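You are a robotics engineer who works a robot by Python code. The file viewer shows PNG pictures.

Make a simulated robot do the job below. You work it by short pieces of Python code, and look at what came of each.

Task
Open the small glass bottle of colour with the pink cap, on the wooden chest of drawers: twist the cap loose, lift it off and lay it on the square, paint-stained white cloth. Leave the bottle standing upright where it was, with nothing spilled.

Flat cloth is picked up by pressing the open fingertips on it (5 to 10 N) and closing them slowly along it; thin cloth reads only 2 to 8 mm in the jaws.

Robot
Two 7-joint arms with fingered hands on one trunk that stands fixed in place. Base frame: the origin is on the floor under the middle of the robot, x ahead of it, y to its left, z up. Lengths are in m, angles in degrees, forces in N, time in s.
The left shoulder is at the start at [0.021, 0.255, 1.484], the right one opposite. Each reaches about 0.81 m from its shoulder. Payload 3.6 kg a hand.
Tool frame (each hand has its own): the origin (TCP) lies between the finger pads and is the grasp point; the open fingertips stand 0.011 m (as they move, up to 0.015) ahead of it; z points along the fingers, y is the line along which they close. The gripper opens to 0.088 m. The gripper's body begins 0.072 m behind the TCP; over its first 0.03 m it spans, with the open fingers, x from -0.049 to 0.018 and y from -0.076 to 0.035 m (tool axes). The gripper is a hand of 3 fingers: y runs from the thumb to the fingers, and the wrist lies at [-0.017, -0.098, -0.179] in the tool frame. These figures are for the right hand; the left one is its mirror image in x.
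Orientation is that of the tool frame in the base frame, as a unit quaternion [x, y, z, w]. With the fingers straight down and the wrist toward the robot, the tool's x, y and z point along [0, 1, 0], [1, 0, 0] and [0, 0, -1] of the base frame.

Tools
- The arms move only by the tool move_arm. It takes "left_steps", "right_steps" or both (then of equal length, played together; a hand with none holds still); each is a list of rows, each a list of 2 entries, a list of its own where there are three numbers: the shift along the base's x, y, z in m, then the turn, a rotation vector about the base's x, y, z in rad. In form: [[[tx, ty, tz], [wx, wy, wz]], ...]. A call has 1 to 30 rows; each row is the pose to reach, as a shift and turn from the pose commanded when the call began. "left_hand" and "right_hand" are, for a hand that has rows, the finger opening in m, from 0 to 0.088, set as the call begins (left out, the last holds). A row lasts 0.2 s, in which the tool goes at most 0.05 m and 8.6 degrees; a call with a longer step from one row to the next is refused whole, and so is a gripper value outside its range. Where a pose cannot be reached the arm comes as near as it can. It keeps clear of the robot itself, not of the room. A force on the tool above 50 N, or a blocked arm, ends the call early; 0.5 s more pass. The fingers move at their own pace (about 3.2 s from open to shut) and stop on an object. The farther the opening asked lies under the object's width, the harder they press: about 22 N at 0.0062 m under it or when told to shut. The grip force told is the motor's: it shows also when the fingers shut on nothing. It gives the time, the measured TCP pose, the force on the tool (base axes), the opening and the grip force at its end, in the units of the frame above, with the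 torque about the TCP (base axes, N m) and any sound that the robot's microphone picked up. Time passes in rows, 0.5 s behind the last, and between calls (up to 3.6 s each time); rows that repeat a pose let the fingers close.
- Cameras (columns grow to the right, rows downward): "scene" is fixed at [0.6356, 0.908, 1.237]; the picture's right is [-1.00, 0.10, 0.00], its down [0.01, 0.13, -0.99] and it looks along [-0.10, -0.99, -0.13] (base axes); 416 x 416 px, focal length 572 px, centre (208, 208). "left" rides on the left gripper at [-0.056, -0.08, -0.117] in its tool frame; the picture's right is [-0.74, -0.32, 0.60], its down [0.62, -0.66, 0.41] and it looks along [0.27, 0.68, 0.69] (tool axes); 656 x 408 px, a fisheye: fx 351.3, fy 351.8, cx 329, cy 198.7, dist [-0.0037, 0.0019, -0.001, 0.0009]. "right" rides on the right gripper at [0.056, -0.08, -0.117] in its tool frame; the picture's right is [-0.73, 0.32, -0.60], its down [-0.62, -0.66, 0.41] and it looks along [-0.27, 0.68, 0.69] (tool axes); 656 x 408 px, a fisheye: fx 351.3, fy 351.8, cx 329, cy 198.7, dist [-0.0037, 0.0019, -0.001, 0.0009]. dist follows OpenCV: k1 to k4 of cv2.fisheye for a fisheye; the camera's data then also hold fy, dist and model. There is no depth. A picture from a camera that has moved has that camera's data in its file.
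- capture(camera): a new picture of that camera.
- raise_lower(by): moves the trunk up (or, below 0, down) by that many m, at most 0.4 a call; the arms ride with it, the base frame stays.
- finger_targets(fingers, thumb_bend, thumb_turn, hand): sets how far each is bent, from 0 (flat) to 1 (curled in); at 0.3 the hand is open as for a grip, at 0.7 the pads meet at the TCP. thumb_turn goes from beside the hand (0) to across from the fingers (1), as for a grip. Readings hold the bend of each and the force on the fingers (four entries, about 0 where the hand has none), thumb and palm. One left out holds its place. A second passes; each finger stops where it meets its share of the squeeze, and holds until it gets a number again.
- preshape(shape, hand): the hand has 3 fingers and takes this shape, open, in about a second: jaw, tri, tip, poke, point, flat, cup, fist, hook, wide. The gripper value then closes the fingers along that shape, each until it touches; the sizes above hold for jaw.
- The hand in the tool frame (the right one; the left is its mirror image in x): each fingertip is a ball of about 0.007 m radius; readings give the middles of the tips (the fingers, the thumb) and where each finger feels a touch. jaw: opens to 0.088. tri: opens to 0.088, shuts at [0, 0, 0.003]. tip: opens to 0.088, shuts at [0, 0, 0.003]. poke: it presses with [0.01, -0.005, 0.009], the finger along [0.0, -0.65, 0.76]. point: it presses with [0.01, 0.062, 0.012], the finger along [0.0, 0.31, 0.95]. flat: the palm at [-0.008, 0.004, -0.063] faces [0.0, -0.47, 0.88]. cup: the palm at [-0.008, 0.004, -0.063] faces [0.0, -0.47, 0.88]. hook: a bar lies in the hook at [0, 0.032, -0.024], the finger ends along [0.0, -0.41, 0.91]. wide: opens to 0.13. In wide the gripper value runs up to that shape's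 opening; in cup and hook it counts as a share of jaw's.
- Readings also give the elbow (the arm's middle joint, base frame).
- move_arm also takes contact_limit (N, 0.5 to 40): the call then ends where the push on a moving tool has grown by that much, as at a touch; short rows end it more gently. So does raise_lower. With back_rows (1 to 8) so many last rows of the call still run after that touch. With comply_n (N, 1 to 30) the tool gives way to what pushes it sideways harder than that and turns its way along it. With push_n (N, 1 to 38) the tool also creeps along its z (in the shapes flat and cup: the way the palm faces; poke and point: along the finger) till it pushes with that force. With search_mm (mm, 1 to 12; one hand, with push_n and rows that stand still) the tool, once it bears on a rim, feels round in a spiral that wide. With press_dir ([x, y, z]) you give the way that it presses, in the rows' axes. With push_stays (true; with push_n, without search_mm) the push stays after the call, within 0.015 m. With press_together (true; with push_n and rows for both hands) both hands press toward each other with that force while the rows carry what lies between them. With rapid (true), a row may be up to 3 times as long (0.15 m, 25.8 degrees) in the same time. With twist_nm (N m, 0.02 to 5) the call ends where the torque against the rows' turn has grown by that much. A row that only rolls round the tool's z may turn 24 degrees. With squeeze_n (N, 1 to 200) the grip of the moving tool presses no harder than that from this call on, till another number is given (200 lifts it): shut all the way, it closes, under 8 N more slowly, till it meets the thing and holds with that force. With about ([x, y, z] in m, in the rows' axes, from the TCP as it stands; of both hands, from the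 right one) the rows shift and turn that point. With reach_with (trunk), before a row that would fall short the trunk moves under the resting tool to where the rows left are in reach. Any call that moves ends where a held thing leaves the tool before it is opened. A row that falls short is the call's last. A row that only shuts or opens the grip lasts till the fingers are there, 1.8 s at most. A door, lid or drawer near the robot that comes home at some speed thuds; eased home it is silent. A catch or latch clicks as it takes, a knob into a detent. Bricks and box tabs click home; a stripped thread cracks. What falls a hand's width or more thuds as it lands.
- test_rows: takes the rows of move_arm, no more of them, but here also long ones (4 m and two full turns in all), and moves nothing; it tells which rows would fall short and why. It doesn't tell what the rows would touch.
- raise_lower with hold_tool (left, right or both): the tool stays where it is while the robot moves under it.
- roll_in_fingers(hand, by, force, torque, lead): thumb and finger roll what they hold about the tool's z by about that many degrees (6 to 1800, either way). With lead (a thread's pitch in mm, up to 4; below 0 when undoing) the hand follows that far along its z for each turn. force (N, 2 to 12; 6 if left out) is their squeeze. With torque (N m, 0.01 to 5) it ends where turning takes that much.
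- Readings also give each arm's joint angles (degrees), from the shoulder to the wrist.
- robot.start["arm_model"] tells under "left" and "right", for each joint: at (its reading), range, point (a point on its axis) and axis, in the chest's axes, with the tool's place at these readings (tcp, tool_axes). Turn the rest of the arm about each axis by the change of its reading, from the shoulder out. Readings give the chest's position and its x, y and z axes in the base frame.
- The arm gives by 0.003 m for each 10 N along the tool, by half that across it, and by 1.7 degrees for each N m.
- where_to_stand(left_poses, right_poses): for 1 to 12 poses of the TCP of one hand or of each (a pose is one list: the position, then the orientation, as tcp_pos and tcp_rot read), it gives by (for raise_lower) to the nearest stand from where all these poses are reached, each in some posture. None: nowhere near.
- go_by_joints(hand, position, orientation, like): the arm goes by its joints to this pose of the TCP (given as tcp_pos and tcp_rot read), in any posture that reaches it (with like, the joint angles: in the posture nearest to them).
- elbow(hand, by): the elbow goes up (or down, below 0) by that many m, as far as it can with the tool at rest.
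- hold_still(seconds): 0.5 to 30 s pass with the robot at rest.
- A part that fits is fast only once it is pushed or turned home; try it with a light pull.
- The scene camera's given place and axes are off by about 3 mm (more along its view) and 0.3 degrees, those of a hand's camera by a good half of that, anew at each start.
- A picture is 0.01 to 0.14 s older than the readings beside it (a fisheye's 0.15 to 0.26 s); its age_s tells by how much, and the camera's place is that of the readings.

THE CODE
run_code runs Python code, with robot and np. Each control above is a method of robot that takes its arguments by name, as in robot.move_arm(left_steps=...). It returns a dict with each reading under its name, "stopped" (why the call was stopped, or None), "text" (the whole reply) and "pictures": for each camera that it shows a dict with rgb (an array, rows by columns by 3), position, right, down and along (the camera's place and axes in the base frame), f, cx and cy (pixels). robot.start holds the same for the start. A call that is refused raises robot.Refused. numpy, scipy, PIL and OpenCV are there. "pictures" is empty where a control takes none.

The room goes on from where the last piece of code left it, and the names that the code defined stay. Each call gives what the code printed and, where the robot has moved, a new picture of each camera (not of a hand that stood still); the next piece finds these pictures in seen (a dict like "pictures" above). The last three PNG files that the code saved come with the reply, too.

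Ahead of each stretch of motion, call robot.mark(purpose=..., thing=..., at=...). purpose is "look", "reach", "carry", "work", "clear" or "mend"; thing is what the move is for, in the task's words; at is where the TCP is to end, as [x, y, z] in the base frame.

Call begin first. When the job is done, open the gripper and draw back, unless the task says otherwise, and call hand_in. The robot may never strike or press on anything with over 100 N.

Request:
begin()

```text
The code runs in /workdir/runs/start0.
time: 0.0
left_tcp_pos: [0.4927, -0.0018, 1.1289]
left_tcp_rot: [0.707, 0.707, 0.0, -0.001]
left_force: [-1.0, 0.5, 0.0]
left_moment: [-0.02, -0.01, 0.01]
left_grip_width: 0.0877
left_grip_force: 0.1
left_shape: jaw
left_bend: [0.3, 0.3, 0.97]
left_finger forces: [0.1, 0.1, 0.0, 0.0, 0.0, 0.0]
left_fingertips: [[-0.0097, 0.0513, 0.0022], [0.0105, 0.0516, 0.0031], [0.0002, -0.0511, 0.001]]
left_joint angles: [41.5, 4.8, -58.5, 87.2, 6.1, -85.3, 58.0]
left_elbow: [0.2406, 0.2556, 1.2592]
right_tcp_pos: [0.279, -0.3582, 1.154]
right_tcp_rot: [0.707, 0.707, -0.001, -0.002]
right_force: [-0.7, 0.0, 0.4]
right_moment: [0.01, 0.01, -0.04]
right_grip_width: 0.0876
right_grip_force: 0.0
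right_shape: jaw
right_bend: [0.3, 0.3, 0.97]
right_finger forces: [0.0, 0.0, 0.0, 0.1, 0.1, 0.0]
right_fingertips: [[0.0105, 0.0516, 0.0034], [-0.0104, 0.051, 0.0024], [0.0002, -0.0513, 0.0012]]
right_joint angles: [-15.2, 99.7, -32.3, 142.7, 6.6, -47.0, 93.7]
right_elbow: [0.0553, -0.5661, 1.5151]
trunk travel left (down, up): [-0.626, 0.132]
chest position: [0.0037, -0.0008, 1.4838]
chest axes: [[1.0, -0.0002, -0.0057], [0.0002, 1.0, 0.0013], [0.0057, -0.0013, 1.0]]
at 0 s; pictures: scene, right, left
```

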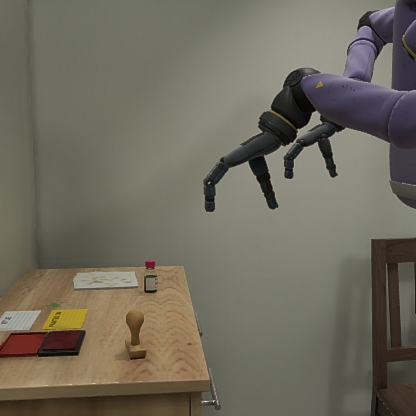

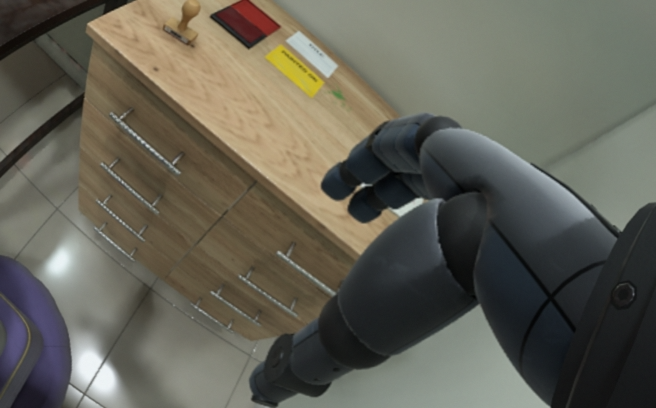

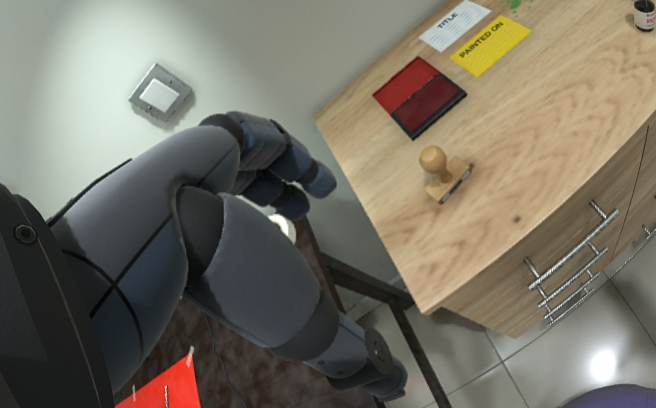

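```python
import numpy as np, cv2
from PIL import Image
S=robot.start
print(S.keys())
for k,p in S['pictures'].items():
    print(k,{a:b for a,b in p.items() if a!='rgb'})
print(S['arm_model'])
def crop(p,box,sc,name):
    im=Image.fromarray(np.asarray(p['rgb']).astype(np.uint8)).crop(box)
    im=im.resize((im.width*sc,im.height*sc),Image.BICUBIC); im.save(name)
P=S['pictures']
crop(P['scene'],(60,240,200,320),8,'a.png')
crop(P['left'],(576,0,656,60),10,'b.png')
crop(P['scene'],(0,0,416,416),3,'c.png')
```

```text
dict_keys(['stopped', 'text', 'time', 'left_tcp_pos', 'left_tcp_rot', 'left_force', 'left_moment', 'left_grip_width', 'left_grip_force', 'left_shape', 'left_bend', 'left_finger forces', 'left_fingertips', 'left_joint angles', 'left_elbow', 'right_tcp_pos', 'right_tcp_rot', 'right_force', 'right_moment', 'right_grip_width', 'right_grip_force', 'right_shape', 'right_bend', 'right_finger forces', 'right_fingertips', 'right_joint angles', 'right_elbow', 'trunk travel left (down, up)', 'chest position', 'chest axes', 'pictures', 'arm_model'])
scene {'position': array([0.6356, 0.908 , 1.237 ]), 'right': array([-0.9953,  0.0965,  0.    ]), 'down': array([ 0.0122,  0.1256, -0.992 ]), 'along': array([-0.0957, -0.9874, -0.1262]), 'f': 571.5, 'cx': 208.0, 'cy': 208.0, 'age_s': 0.128}
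right {'position': array([ 0.1981, -0.303 ,  1.2713]), 'right': array([ 0.3199, -0.7351,  0.5977]), 'down': array([-0.6659, -0.6232, -0.4101]), 'along': array([ 0.674 , -0.2667, -0.6889]), 'f': 351.3, 'cx': 329.0, 'cy': 198.7, 'fy': 351.8, 'dist': array([-0.0037,  0.0019, -0.001 ,  0.0009]), 'model': 'fisheye', 'age_s': 0.213}
left {'position': array([ 0.4136, -0.0596,  1.2454]), 'right': array([-0.3203, -0.7345, -0.5984]), 'down': array([-0.666 ,  0.6238, -0.4091]), 'along': array([ 0.6737,  0.2674, -0.6888]), 'f': 351.3, 'cx': 329.0, 'cy': 198.7, 'fy': 351.8, 'dist': array([-0.0037,  0.0019, -0.001 ,  0.0009]), 'model': 'fisheye', 'age_s': 0.175}
{'left': {'at': [41.47, 4.8, -58.54, 87.22, 6.13, -85.34, 57.97], 'range': [[-66.0, 170.0], [-23.0, 147.0], [-147.0, 147.0], [2.0, 144.0], [-164.0, 164.0], [-115.0, 115.0], [-172.0, 172.0]], 'point': [[0.0171, 0.1884, 0.0006], [0.0171, 0.2565, 0.0005], [0.079, 0.2642, -0.0693], [0.2362, 0.2575, -0.2235], [0.2981, 0.1833, -0.2219], [0.39, 0.0178, -0.1715], [0.4234, 0.0178, -0.2152]], 'axis': [[0.0, -1.0, 0.0013], [0.748, 0.0008, 0.6637], [-0.6613, -0.0827, 0.7455], [-0.6091, -0.5207, -0.5981], [-0.4692, 0.8447, -0.2575], [-0.674, -0.531, -0.5136], [-0.6068, 0.0013, 0.7948]], 'slides': [False, False, False, False, False, False, False], 'tcp': [0.4889, 0.0008, -0.3498], 'tool_axes': [[0.0003, 1.0, -0.0015], [1.0, -0.0003, 0.0063], [0.0063, -0.0015, -1.0]]}, 'right': {'at': [-15.22, 99.67, -32.3, 142.68, 6.58, -46.95, 93.69], 'range': [[-66.0, 170.0], [-23.0, 147.0], [-147.0, 147.0], [2.0, 144.0], [-164.0, 164.0], [-115.0, 115.0], [-172.0, 172.0]], 'point': [[0.0171, -0.1847, 0.001], [0.0171, -0.2527, 0.0011], [0.0212, -0.345, 0.0164], [0.0506, -0.5629, 0.0309], [0.1018, -0.5153, -0.0358], [0.1756, -0.3725, -0.1478], [0.2089, -0.3726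, -0.1916]], 'axis': [[0.0, -1.0, 0.0013], [-0.9654, 0.0003, 0.2607], [0.0438, -0.9856, 0.1635], [0.7332, 0.1429, 0.6649], [0.3766, 0.7288, -0.5719], [0.7932, 0.0652, 0.6055], [0.6068, -0.0007, -0.7949]], 'slides': [False, False, False, False, False, False, False], 'tcp': [0.2745, -0.356, -0.3262], 'tool_axes': [[-0.0003, 1.0, -0.0011], [1.0, 0.0003, 0.0063], [0.0063, -0.0011, -1.0]]}}
at 0 s; pictures: a.png, b.png, c.png
```

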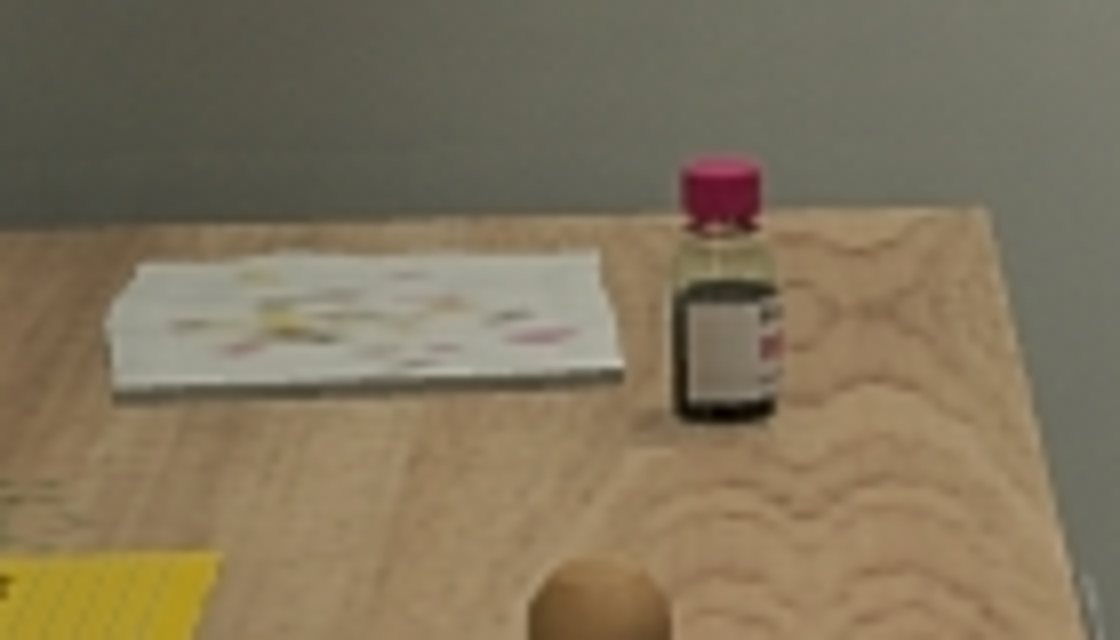

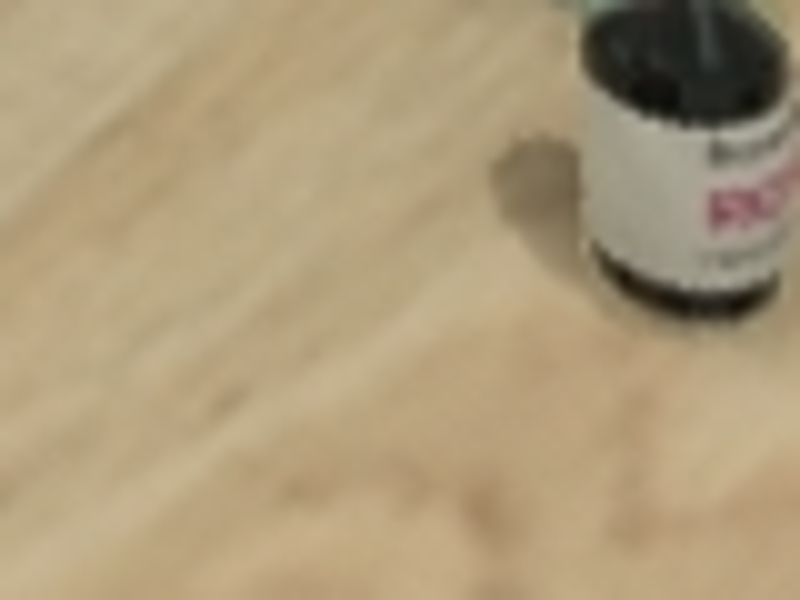

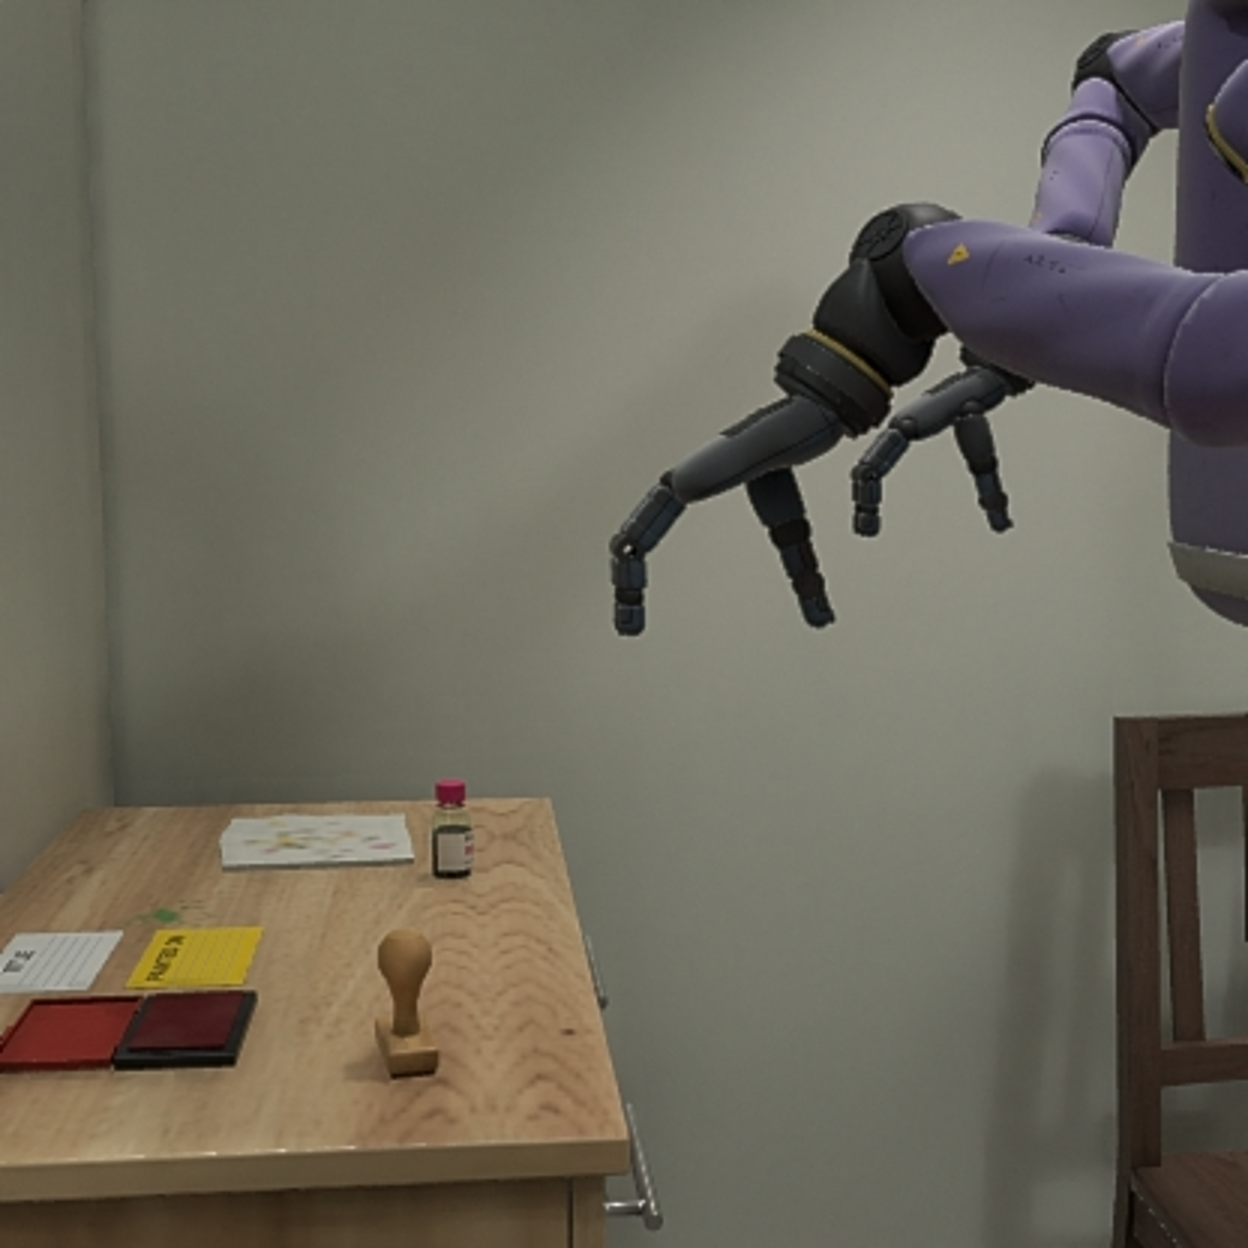

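```python
def ray(p,u,v):
    if p.get('model')=='fisheye':
        K=np.array([[p['f'],0,p['cx']],[0,p['fy'],p['cy']],[0,0,1.]])
        x=(u-p['cx'])/p['f']; y=(v-p['cy'])/p['fy']
        td=np.hypot(x,y); t=td; k=p['dist']
        for _ in range(20):
            t=td/(1+k[0]*t**2+k[1]*t**4+k[2]*t**6+k[3]*t**8)
        s=np.sin(t)/max(td,1e-9)
        d=np.array([x*s,y*s,np.cos(t)])
    else:
        d=np.array([(u-p['cx'])/p['f'],(v-p['cy'])/p['f'],1.])
    w=d[0]*p['right']+d[1]*p['down']+d[2]*p['along']
    return np.array(p['position']),w/np.linalg.norm(w)
def proj(p,X):
    X=np.asarray(X,float)-p['position']
    c=np.array([X@p['right'],X@p['down'],X@p['along']])
    if p.get('model')=='fisheye':
        r=np.hypot(c[0],c[1]); t=np.arctan2(r,c[2]); k=p['dist']
        td=t*(1+k[0]*t**2+k[1]*t**4+k[2]*t**6+k[3]*t**8)
        return np.array([p['cx']+p['f']*td*c[0]/r,p['cy']+p['fy']*td*c[1]/r])
    return np.array([p['cx']+p['f']*c[0]/c[2],p['cy']+p['f']*c[1]/c[2]])
def tri(rs):
    A=np.zeros((3,3));b=np.zeros(3)
    for o,d in rs:
        M=np.eye(3)-np.outer(d,d);A+=M;b+=M@o
    X=np.linalg.solve(A,b)
    return X,[round(float(np.linalg.norm(np.cross(X-o,d))),4) for o,d in rs]
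def onz(p,u,v,z):
    o,d=ray(p,u,v); return o+d*(z-o[2])/d[2]
sc,L,R=P['scene'],P['left'],P['right']
print('knot',tri([ray(sc,189,343.4),ray(L,516,219),ray(R,156,69)]))
print('corner',tri([ray(sc,208.5,379.8),ray(L,424,312),ray(R,87,27)]))
print('yellow',tri([ray(sc,87.4,308.7),ray(L,532,30),ray(R,313,98)]))
print('base',tri([ray(sc,150.2,291),ray(L,644.3,26)]))
crop(L,(400,0,656,330),4,'a.png')
crop(R,(70,0,430,260),4,'b.png')
```

```text
knot (array([ 0.57325187, -0.10381811,  0.85772006]), [0.0012, 0.0017, 0.0013])
corner (array([0.55094121, 0.04777529, 0.85235466]), [0.0005, 0.002, 0.0024])
yellow (array([ 0.78383388, -0.33706619,  0.85981465]), [0.0031, 0.0016, 0.0027])
base (array([ 0.64525859, -0.4641005 ,  0.85837341]), [0.0003, 0.0003])
at 0 s; pictures: a.png, b.png
```

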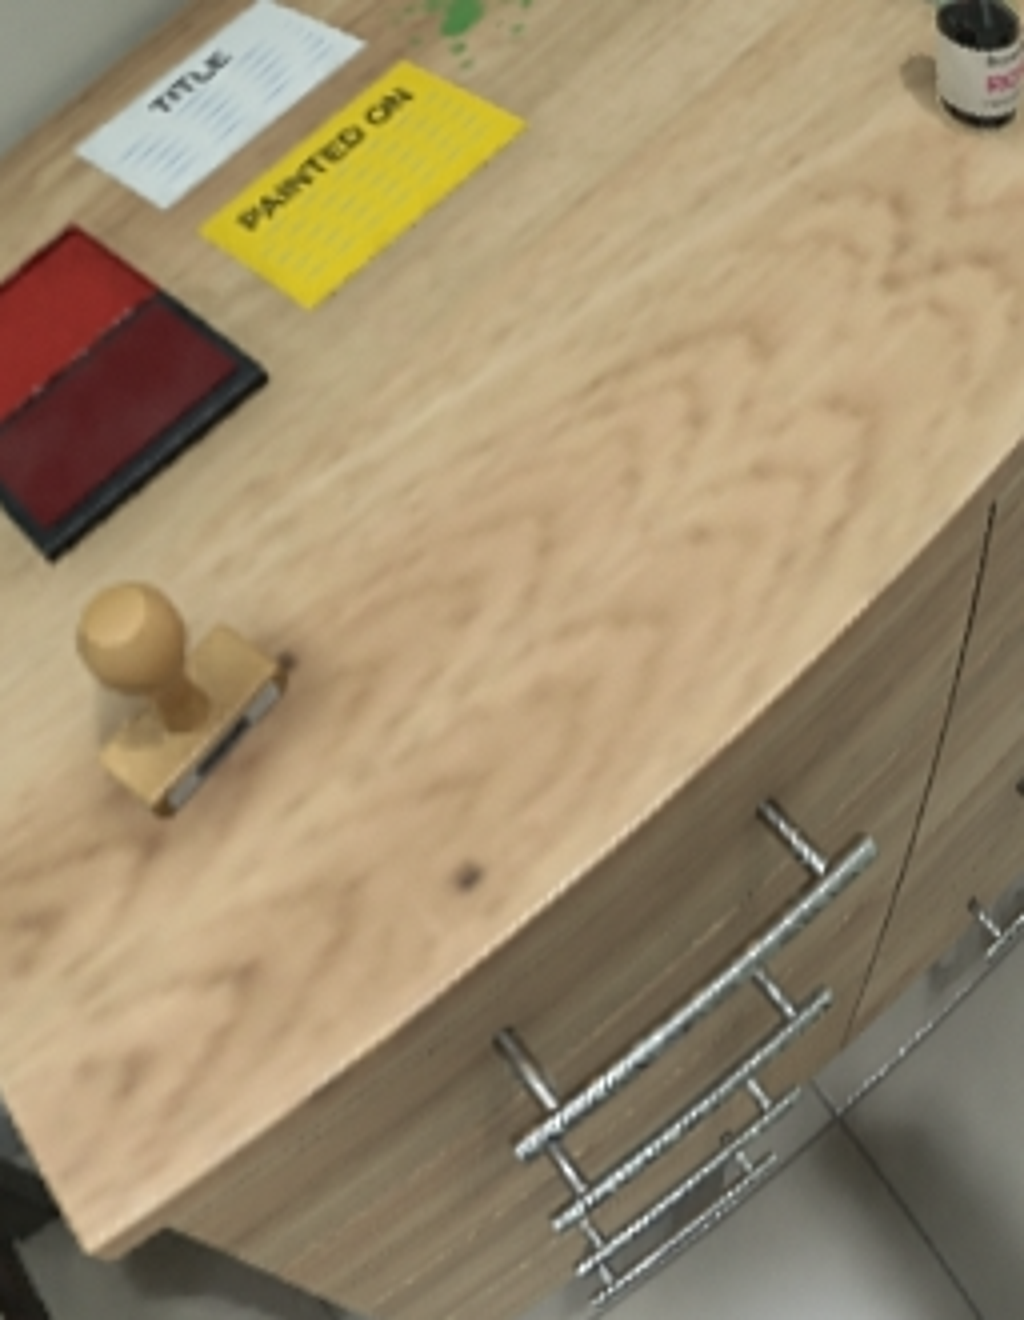

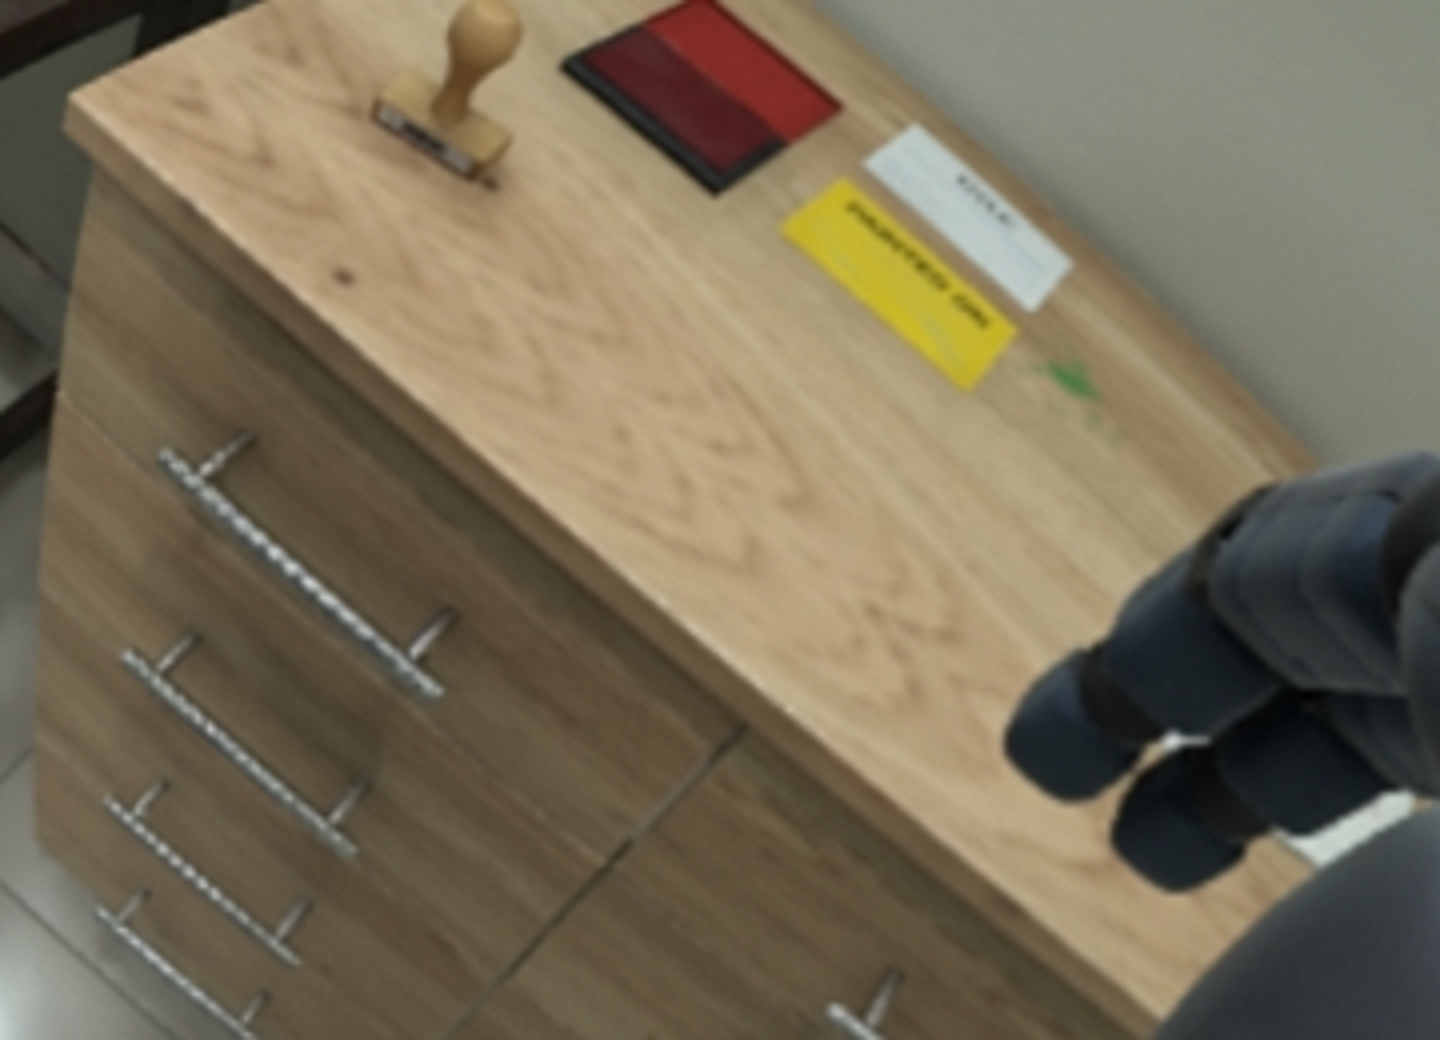

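```python
from scipy.spatial.transform import Rotation as Rot
for n,a,b,c in [('y1',(87.5,308.8),(400+527/4-.5,125/4-.5),(70+970/4-.5,392/4-.5)),('y2',(81.3,327.7),(400+311/4-.5,309/4-.5),(70+779/4-.5,230/4-.5)),('y3',(42,328.7),(400+200/4-.5,231/4-.5),(70+843/4-.5,178/4-.5)),('y4',(52.3,309.3),(400+406/4-.5,60/4-.5),(70+1019/4-.5,329/4-.5))]:
    print(n,tri([ray(sc,*a),ray(L,*b),ray(R,*c)]))
zt=0.857
def sp(x,y): return (60+x/8-.5,240+y/8-.5)
for q in [(113,390),(624,370),(598,252),(138,265)]:
    print('cloth',onz(sc,*sp(*q),zt+0.004))
print('far corner',onz(sc,*sp(988,207),zt))
def ony(p,u,v,y):
    o,d=ray(p,u,v); return o+d*(y-o[1])/d[1]
for q in [(681,170),(762,170),(683,213),(762,213),(672,280),(778,280),(674,408),(778,408),(722,235),(722,250),(722,290)]:
    print(q,ony(sc,*sp(*q),-0.464))
def quat(z,y):
    z=np.array(z,float);z/=np.linalg.norm(z);y=np.array(y,float);y-=z*(y@z);y/=np.linalg.norm(y)
    return Rot.from_matrix(np.c_[np.cross(y,z),y,z]).as_quat()
B=np.array([0.645,-0.464,zt])
for az in [-30,-50,-70,-90]:
  for pit in [0,20,40,60]:
    for sg in (1,):
        a=np.radians(az);p=np.radians(pit)
        z=[np.cos(a)*np.cos(p),np.sin(a)*np.cos(p),-np.sin(p)]
        y=sg*np.array([-np.sin(a),np.cos(a),0])
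        r=robot.where_to_stand(left_poses=[list(B+[0,0,0.028])+list(quat(z,y))])
        print(az,pit,sg,r['text'])
```

```text
y1 (array([ 0.78327885, -0.33485183,  0.85998108]), [0.0029, 0.0015, 0.0023])
y2 (array([ 0.78164428, -0.20828796,  0.86037327]), [0.003, 0.0025, 0.0019])
y3 (array([ 0.85709703, -0.20776475,  0.86090256]), [0.0026, 0.0029, 0.0026])
y4 (array([ 0.85834103, -0.33508516,  0.86097466]), [0.0026, 0.0029, 0.0028])
cloth [ 0.83391937 -0.49752588  0.861     ]
cloth [ 0.67697765 -0.50614308  0.861     ]
cloth [ 0.69000723 -0.66589909  0.861     ]
cloth [ 0.84737295 -0.66202673  0.861     ]
far corner [ 0.54987551 -0.73965319  0.857     ]
(681, 170) [ 0.65757027 -0.464       0.93414367]
(762, 170) [ 0.63304212 -0.464       0.9336179 ]
(683, 213) [ 0.65715105 -0.464       0.92077589]
(762, 213) [ 0.6331991  -0.464       0.92023982]
(672, 280) [ 0.66077562 -0.464       0.89998283]
(778, 280) [ 0.62857449 -0.464       0.89921455]
(674, 408) [ 0.66073568 -0.464       0.85988233]
(778, 408) [ 0.62902842 -0.464       0.85903583]
(722, 235) [ 0.64542466 -0.464       0.91366049]
(722, 250) [ 0.64548461 -0.464       0.90898454]
(722, 290) [ 0.64564475 -0.464       0.89649616]
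-30 0 1 by: None
-30 20 1 by: None
-30 40 1 by: None
-30 60 1 by: None
-50 0 1 by: None
-50 20 1 by: None
-50 40 1 by: None
-50 60 1 by: None
-70 0 1 by: None
-70 20 1 by: None
-70 40 1 by: None
-70 60 1 by: None
-90 0 1 by: None
-90 20 1 by: None
-90 40 1 by: None
-90 60 1 by: None
at 0 s; pictures: scene
```

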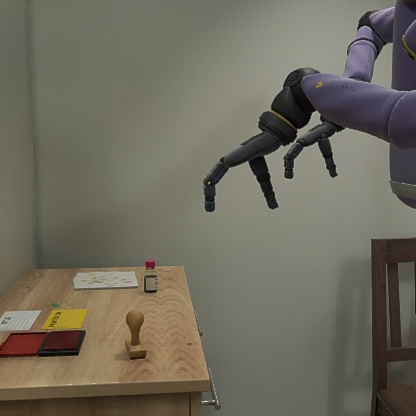

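```python
import time
def side(az,pit,sg=1,roll=0):
    a=np.radians(az);p=np.radians(pit)
    z=np.array([np.cos(a)*np.cos(p),np.sin(a)*np.cos(p),-np.sin(p)])
    y=sg*np.array([-np.sin(a),np.cos(a),0])
    y=Rot.from_rotvec(z*np.radians(roll)).apply(y)
    return quat(z,y)
t=time.time()
r=robot.where_to_stand(left_poses=[[0.62,-0.2,0.885]+list(side(-65,20))]);print({k:v for k,v in r.items() if k!='pictures'},time.time()-t)
for x in (0.6,0.645):
  for y in [-0.25,-0.3,-0.35,-0.4,-0.43,-0.464]:
    out=[]
    for az,pit in [(-60,15),(-75,15),(-85,15),(-75,30),(-75,0)]:
        out.append(robot.where_to_stand(left_poses=[[x,y,0.885]+list(side(az,pit))])['text'])
    print(x,y,out)
print(time.time()-t)
for az in [-60,-30,0,30,60,90]:
    a=np.radians(az)
    q=quat([0,0,-1],[np.cos(a),np.sin(a),0])
    print(az,robot.where_to_stand(right_poses=[[0.645,-0.464,0.93]+list(q)])['text'],robot.where_to_stand(right_poses=[[0.745,-0.57,0.875]+list(q)])['text'],robot.where_to_stand(right_poses=[[0.62,-0.25,0.93]+list(q)])['text'])
```

```text
{'stopped': None, 'text': 'by: -0.5', 'by': -0.5} 0.11133503913879395
0.6 -0.25 ['by: -0.6', 'by: -0.5', 'by: -0.6', 'by: -0.6', 'by: -0.6']
0.6 -0.3 ['by: None', 'by: -0.6', 'by: -0.6', 'by: -0.6', 'by: -0.6']
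0.6 -0.35 ['by: None', 'by: None', 'by: -0.6', 'by: None', 'by: None']
0.6 -0.4 ['by: None', 'by: None', 'by: None', 'by: None', 'by: None']
0.6 -0.43 ['by: None', 'by: None', 'by: None', 'by: None', 'by: None']
0.6 -0.464 ['by: None', 'by: None', 'by: None', 'by: None', 'by: None']
0.645 -0.25 ['by: -0.6', 'by: -0.6', 'by: -0.6', 'by: -0.6', 'by: -0.6']
0.645 -0.3 ['by: None', 'by: -0.6', 'by: -0.6', 'by: -0.6', 'by: -0.6']
0.645 -0.35 ['by: None', 'by: None', 'by: None', 'by: None', 'by: None']
0.645 -0.4 ['by: None', 'by: None', 'by: None', 'by: None', 'by: None']
0.645 -0.43 ['by: None', 'by: None', 'by: None', 'by: None', 'by: None']
0.645 -0.464 ['by: None', 'by: None', 'by: None', 'by: None', 'by: None']
6.8264830112457275
-60 by: -0.5 by: None by: -0.4
-30 by: -0.5 by: -0.6 by: -0.3
0 by: -0.5 by: None by: -0.3
30 by: -0.5 by: None by: -0.4
60 by: -0.6 by: None by: -0.5
90 by: None by: None by: -0.6
at 0 s; pictures: scene
```

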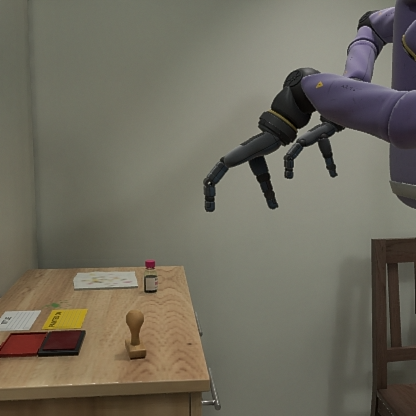

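```python
def down(az):
    a=np.radians(az); return quat([0,0,-1],[np.cos(a),np.sin(a),0])
for az in [-120,-105,-90,-75,-60,-45,-15,60,75,90,105]:
    q=list(down(az))
    print(az,[robot.where_to_stand(right_poses=[p+q])['by'] for p in ([0.645,-0.464,0.927],[0.645,-0.464,1.0],[0.735,-0.56,0.875],[0.61,-0.25,0.927],[0.61,-0.28,0.927])])
for az in (-40,-50,-60,-70):
    print('L',az,[robot.where_to_stand(left_poses=[p+list(side(az,28))])['by'] for p in ([0.61,-0.22,0.883],[0.61,-0.25,0.883],[0.61,-0.28,0.883])])
def rows(p0,q0,p1,q1,n=None,ease=True,vmax=0.035,wmax=6.0):
    d=np.array(p1)-np.array(p0); w=(Rot.from_quat(q1)*Rot.from_quat(q0).inv()).as_rotvec()
    if n is None: n=max(2,int(np.ceil(max(np.linalg.norm(d)/vmax,np.degrees(np.linalg.norm(w))/wmax)*1.15)))
    out=[]
    for i in range(1,n+1):
        s=i/n
        if ease: s=0.4*s+0.6*(3*s*s-2*s**3)
        out.append([list(map(float,d*s)),list(map(float,w*s))])
    return out
rr=rows(S['right_tcp_pos'],S['right_tcp_rot'],[0.60,-0.44,1.22],down(-55),n=20)
ll=rows(S['left_tcp_pos'],S['left_tcp_rot'],[0.54,-0.13,1.15],side(-60,28),n=20)
print(np.degrees(np.linalg.norm(ll[-1][1])))
print(robot.test_rows(left_steps=ll,right_steps=rr)['text'])
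```

```text
-120 [-0.6, None, None, -0.5, -0.5]
-105 [-0.6, -0.5, None, -0.6, -0.6]
-90 [-0.6, -0.5, None, -0.5, -0.5]
-75 [-0.6, -0.5, None, -0.4, -0.4]
-60 [-0.5, -0.5, -0.6, -0.4, -0.4]
-45 [-0.5, -0.5, -0.6, -0.3, -0.3]
-15 [-0.5, -0.5, -0.6, -0.3, -0.3]
60 [-0.6, None, None, -0.5, -0.5]
75 [None, None, None, -0.6, -0.6]
90 [None, None, None, -0.6, -0.6]
105 [None, None, None, -0.6, -0.6]
L -40 [None, None, None]
L -50 [-0.6, -0.6, None]
L -60 [-0.5, -0.6, -0.6]
L -70 [-0.5, -0.6, -0.6]
68.31168640064638
every row is in reach
left fingertips at the last pose, as now bent (base frame): [[0.587, -0.11, 1.159], [0.583, -0.102, 1.142], [0.496, -0.155, 1.151]]
right fingertips at the last pose, as now bent (base frame): [[0.636, -0.476, 1.218], [0.62, -0.487, 1.218], [0.57, -0.398, 1.22]]
at 0 s; pictures: scene
```

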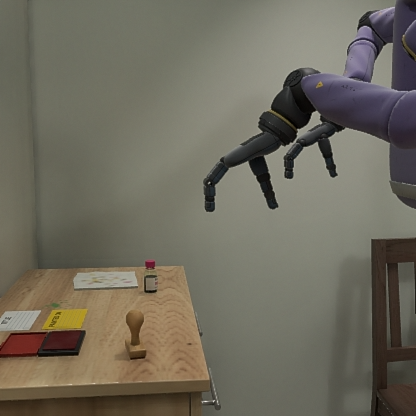

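```python
cmd={'left':(np.array(S['left_tcp_pos']),np.array(S['left_tcp_rot'])),'right':(np.array(S['right_tcp_pos']),np.array(S['right_tcp_rot']))}
def show(r,hs=('left','right')):
    print('stopped',r['stopped'],'t',r.get('time'))
    for h in hs:
        print(h,{k[len(h)+1:]:(np.round(v,4).tolist() if not isinstance(v,(str,dict)) else v) for k,v in r.items() if k.startswith(h+'_')})
    print('chest',r.get('chest position'),r.get('chest axes'),r.get('trunk travel left (down, up)'))
qL=side(-62,28); qR=down(-55)
rr=rows(S['right_tcp_pos'],S['right_tcp_rot'],[0.63,-0.455,1.21],qR,n=15)
ll=rows(S['left_tcp_pos'],S['left_tcp_rot'],[0.565,-0.168,1.14],qL,n=15)
t=robot.test_rows(left_steps=ll,right_steps=rr)['text'];print(t)
if t.startswith('every row'):
    robot.mark(purpose='reach',thing='small glass bottle with the pink cap',at=[0.645,-0.464,0.927])
    r=robot.move_arm(left_steps=ll,right_steps=rr,left_hand=0.07,right_hand=0.06)
    print(r['text'])
```

```text
every row is in reach
left fingertips at the last pose, as now bent (base frame): [[0.613, -0.15, 1.149], [0.609, -0.141, 1.132], [0.52, -0.192, 1.141]]
right fingertips at the last pose, as now bent (base frame): [[0.666, -0.491, 1.208], [0.65, -0.502, 1.208], [0.6, -0.413, 1.21]]
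time: 4.3
left_tcp_pos: [0.5649, -0.1656, 1.1426]
left_tcp_rot: [0.441, 0.734, -0.267, 0.443]
left_force: [1.0, 0.2, -0.3]
left_moment: [0.0, 0.02, -0.01]
left_grip_width: 0.0679
left_grip_force: 0.0
left_shape: jaw
left_bend: [0.38, 0.4, 0.99]
left_finger forces: [0.0, 0.0, 0.0, 0.1, 0.0, 0.1]
left_fingertips: [[-0.0102, 0.0418, 0.0044], [0.0095, 0.0425, 0.0037], [-0.0005, -0.0426, 0.0016]]
left_joint angles: [42.9, -10.9, -68.2, 53.8, -27.8, -38.6, 145.3]
left_elbow: [0.2336, 0.169, 1.2704]
right_tcp_pos: [0.629, -0.4552, 1.2108]
right_tcp_rot: [0.953, 0.304, -0.001, 0.0]
right_force: [0.1, -0.4, 0.1]
right_moment: [-0.03, -0.02, 0.01]
right_grip_width: 0.0622
right_grip_force: 0.0
right_shape: jaw
right_bend: [0.43, 0.41, 0.99]
right_finger forces: [0.0, 0.0, 0.0, 0.0, 0.0, 0.0]
right_fingertips: [[0.009, 0.0373, 0.0036], [-0.0102, 0.0371, 0.0032], [-0.0007, -0.0381, 0.0042]]
right_joint angles: [57.7, 30.4, -34.3, 56.3, 13.0, -83.0, 60.7]
right_elbow: [0.2653, -0.398, 1.3581]
left joints allow a turn about the tool's z of: [30.0, -30.0]
right joints allow a turn about the tool's z of: [30.0, -80.0]
trunk travel left (down, up): [-0.626, 0.132]
chest position: [0.0078, -0.0017, 1.4838]
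chest axes: [[1.0, 0.0, -0.0066], [0.0, 1.0, 0.0013], [0.0066, -0.0013, 1.0]]
at 4 s; pictures: scene, right, left
```

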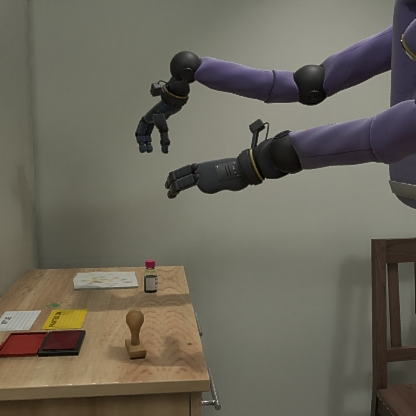

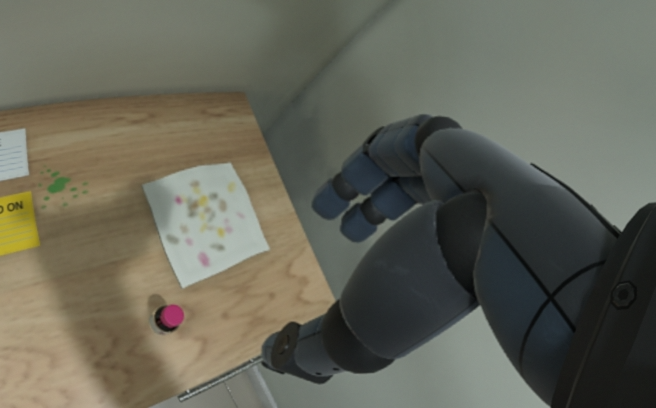

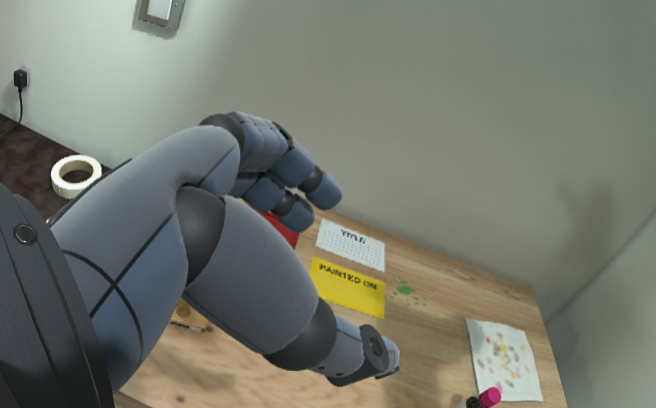

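```python
V1={k:dict(v) for k,v in seen.items()}
def pink(p,box=None):
    im=np.asarray(p['rgb']).astype(np.float32)
    r_,g,b=im[...,0],im[...,1],im[...,2]
    m=(r_>1.9*g)&(b>1.1*g)&(r_>50)&(r_>1.2*b)&(b>0.25*r_)
    if box is not None:
        mm=np.zeros_like(m);mm[box[1]:box[3],box[0]:box[2]]=1;m&=mm
    n,lab,st,c=cv2.connectedComponentsWithStats(m.astype(np.uint8))
    i=1+np.argmax(st[1:,4]); return c[i],st[i],lab==i
cs={k:pink(V1[k],b) for k,b in [('scene',(140,250,165,273)),('right',(150,290,200,340)),('left',(470,380,510,408))]}
for k in cs: print(k,cs[k][:2])
print(tri([ray(V1[k],*cs[k][0]) for k in cs]))
print(tri([ray(V1[k],*cs[k][0]) for k in ('left','right')]))
for a,b in [((143,184),(466,319)),((231,163),(525,331)),((270,249),(543,401))]:
    print(tri([ray(V1['right'],*a),ray(V1['left'],*b)]))
print(onz(V1['right'],184,287,0.861))
print(tri([ray(V1['right'],39.5,245.5),ray(V1['left'],384,318),ray(L,531.3,30.8),ray(R,312,97.5)]))
robot.mark(purpose='reach',thing='small glass bottle with the pink cap',at=[0.645,-0.464,0.927])
r=robot.raise_lower(by=-0.4,hold_tool='both');print(r['text'])
```

```text
scene (array([149.88461538, 263.51923077]), array([146, 261,   9,   7,  52], dtype=int32))
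right (array([171.28125, 315.9375 ]), array([160, 305,  24,  23, 416], dtype=int32))
left (array([489.50162866, 397.4267101 ]), array([479, 388,  22,  20, 307], dtype=int32))
(array([ 0.64490178, -0.46042092,  0.92817974]), [0.0004, 0.0004, 0.0007])
(array([ 0.64463337, -0.45987219,  0.92942545]), [0.0004, 0.0004])
(array([ 0.83494869, -0.49996454,  0.86421339]), [0.0006, 0.0006])
(array([ 0.84291518, -0.65290542,  0.87084736]), [0.0004, 0.0004])
(array([ 0.68991632, -0.6643982 ,  0.86429665]), [0.0, 0.0])
[ 0.67827077 -0.50999953  0.861     ]
(array([ 0.78097817, -0.33376464,  0.86424157]), [0.0004, 0.0008, 0.0011, 0.0002])
time: 11.0
left_tcp_pos: [0.5641, -0.1667, 1.1423]
left_tcp_rot: [0.441, 0.734, -0.267, 0.443]
left_force: [0.1, 0.1, -0.8]
left_moment: [0.03, -0.02, 0.03]
left_grip_width: 0.0679
left_grip_force: 0.1
left_shape: jaw
left_bend: [0.38, 0.4, 0.99]
left_finger forces: [0.1, 0.0, 0.1, 0.1, 0.0, 0.0]
left_fingertips: [[-0.0102, 0.0418, 0.0044], [0.0095, 0.0425, 0.0037], [-0.0005, -0.0426, 0.0016]]
left_joint angles: [84.3, -16.5, -47.5, 92.7, 6.7, -93.9, 113.8]
left_elbow: [0.3807, 0.1471, 1.0122]
right_tcp_pos: [0.6293, -0.4544, 1.2116]
right_tcp_rot: [0.953, 0.304, 0.0, 0.0]
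right_force: [-1.3, 0.3, 0.0]
right_moment: [0.0, 0.02, 0.02]
right_grip_width: 0.0622
right_grip_force: 0.0
right_shape: jaw
right_bend: [0.43, 0.41, 0.99]
right_finger forces: [0.1, 0.0, 0.0, 0.0, 0.1, 0.1]
right_fingertips: [[0.009, 0.0373, 0.0036], [-0.0102, 0.0371, 0.0032], [-0.0007, -0.0381, 0.0042]]
right_joint angles: [120.1, 32.1, -49.5, 49.8, 27.3, -116.1, 43.4]
right_elbow: [0.352, -0.4017, 1.189]
trunk travel left (down, up): [-0.226, 0.532]
chest position: [0.0814, -0.0012, 1.0847]
chest axes: [[0.9796, 0.0003, -0.2008], [0.0, 1.0, 0.0013], [0.2008, -0.0013, 0.9796]]
at 11 s; pictures: scene
```

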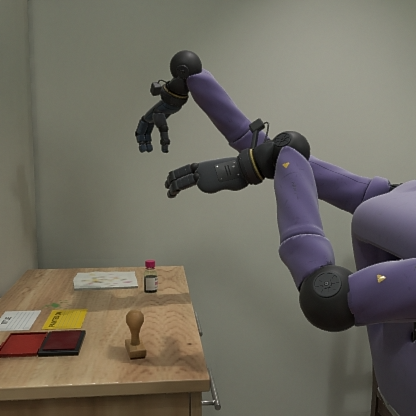

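```python
for q in [(303,218),(335,290),(385,405)]:
    print('desk edge',onz(L,*q,0.75))
print('desk leg top',onz(L,395,305,0.70))
print(robot.where_to_stand(left_poses=[[0.61,-0.25,0.887]+list(qL)],right_poses=[[0.645,-0.46,0.927]+list(qR)])['text'])
print(robot.where_to_stand(right_poses=[[0.735,-0.56,0.877]+list(down(-30))])['text'])
```

```text
desk edge [0.90449749 0.20503021 0.75      ]
desk edge [0.71479978 0.19808615 0.75      ]
desk edge [0.49094445 0.19545159 0.75      ]
desk leg top [0.64712586 0.12706739 0.7       ]
by: -0.2
by: -0.2
at 11 s; pictures: scene
```

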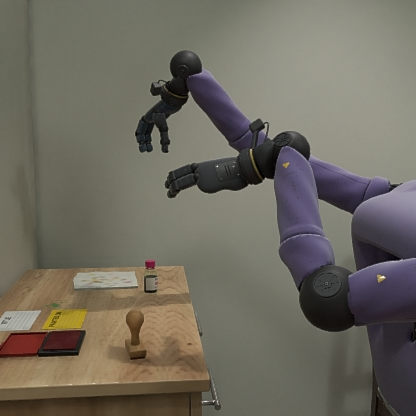

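```python
def cropg(p,box,sc_,name,g=0.5):
    a=(255*(np.asarray(p['rgb'])/255.)**g).astype(np.uint8)
    im=Image.fromarray(a).crop(box); im.resize((im.width*sc_,im.height*sc_),Image.BICUBIC).save(name)
cropg(L,(100,180,480,408),3,'a.png');cropg(R,(0,0,200,220),4,'b.png')
print('tape',tri([ray(L,270,231),ray(V1['left'],76,171)]))
for q in [(200,405),(300,405),(370,405)]: print(onz(L,*q,0.75))
for x in (0.3,0.35,0.4,0.45,0.5,0.6,0.7): print(x,proj(R,[x,0.197,0.75]),proj(L,[x,0.197,0.75]))
```

```text
tape (array([0.82084682, 0.21565716, 0.86159975]), [0.0014, 0.0014])
[0.65416016 0.65600729 0.75      ]
[0.55556312 0.35209498 0.75      ]
[0.50180411 0.2193944  0.75      ]
0.3 [-63.7319372   97.92167034] [432.67235879 513.97896653]
0.35 [-42.35654883  81.35239492] [419.91654426 486.06488153]
0.4 [-21.14357417  66.17860475] [407.08929661 457.52818975]
0.45 [-0.29992826 52.39310078] [394.37806455 428.79222315]
0.5 [19.99601363 39.95518403] [381.97025167 400.30647967]
0.6 [58.40586131 18.83566006] [358.70690153 345.74438846]
0.7 [93.36049852  2.10625421] [338.21525123 296.4303307 ]
at 11 s; pictures: a.png, b.png
```

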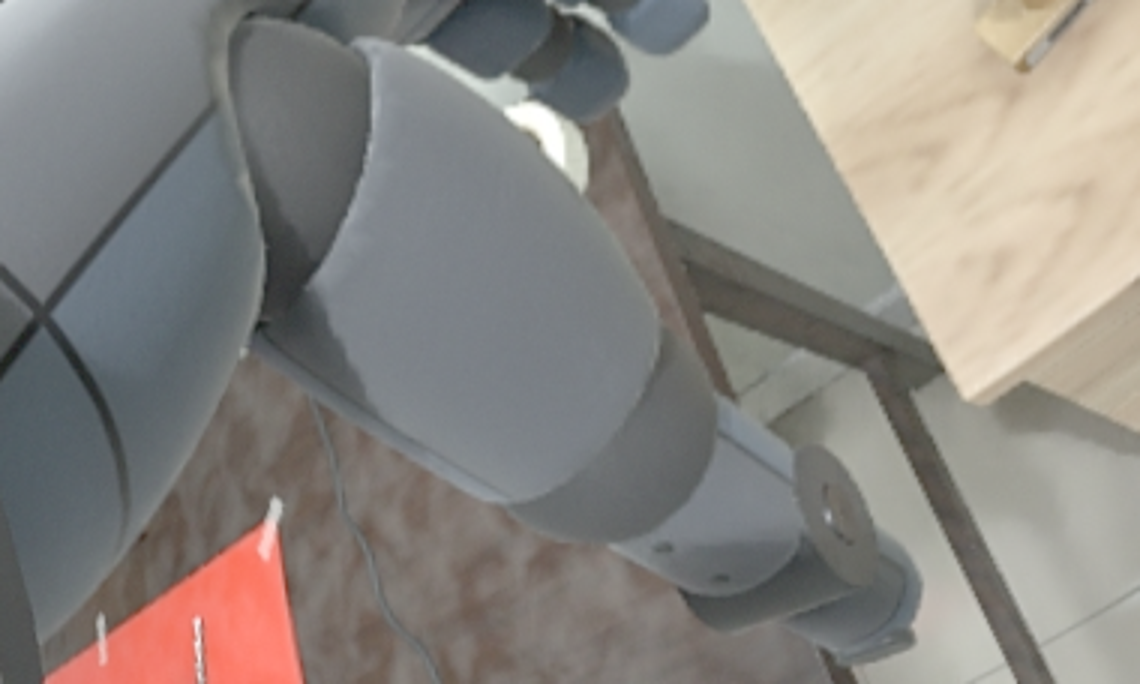

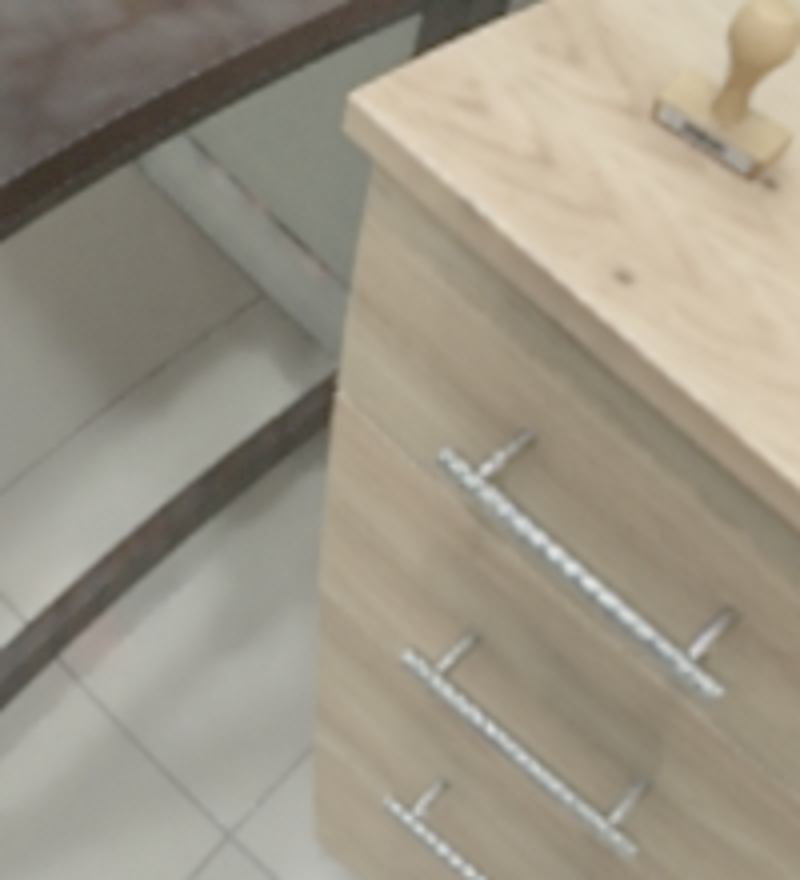

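```python
def plane(p,a,b):
    o,d1=ray(p,*a);_,d2=ray(p,*b);n=np.cross(d1,d2);n/=np.linalg.norm(n);return n,n@o
n1,c1=plane(L,(100+607/3,180+120/3),(100+832/3,180+680/3))
n2,c2=plane(R,(0,190/4),(340/4,0))
for x in (0.3,0.4,0.5,0.7):
    print(x,np.linalg.solve(np.array([n1[1:],n2[1:]]),[c1-n1[0]*x,c2-n2[0]*x]))
for z in (0.82,0.85):
    print(onz(R,0,47,z),onz(R,0,0,z),onz(L,377,407,z))
n1,c1=plane(L,(100+895/3,180+390/3),(100+1035/3,180+680/3))
n2,c2=plane(R,(0,680/4),(330/4,400/4))
for x in (0.4,0.7):
    yz=np.linalg.solve(np.array([n1[1:],n2[1:]]),[c1-n1[0]*x,c2-n2[0]*x]);print('rail',x,yz)
print(onz(R,0,170,yz[1]),onz(L,445,407,yz[1]))
cropg(seen['scene'],(150,330,416,416),4,'a.png')
cropg(P['scene'],(150,330,416,416),4,'b.png')
for x in (0.1,0.2,0.3,0.4,0.5): print(x,proj(sc,[x,0.15,0.84]))
```

```text
0.3 [0.21540433 0.7379204 ]
0.4 [0.21143319 0.74506581]
0.5 [0.20746205 0.75221121]
0.7 [0.19951978 0.76650202]
[0.42306855 0.14074763 0.82      ] [0.48551586 0.25814349 0.82      ] [0.48244431 0.17141192 0.82      ]
[0.40811385 0.11124967 0.85      ] [0.46640999 0.22084168 0.85      ] [0.47758928 0.15512053 0.85      ]
rail 0.4 [0.3126697  0.16870205]
rail 0.7 [0.30220636 0.18678418]
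[0.43258126 0.3025296  0.18678418] [0.48219972 0.30571581 0.18678418]
0.1 [517.30914935 404.42860882]
0.2 [453.1352638  407.49566037]
0.3 [387.4827022  410.63338203]
0.4 [320.29976206 413.84424481]
0.5 [251.53230205 417.13083628]
at 11 s; pictures: a.png, b.png
```

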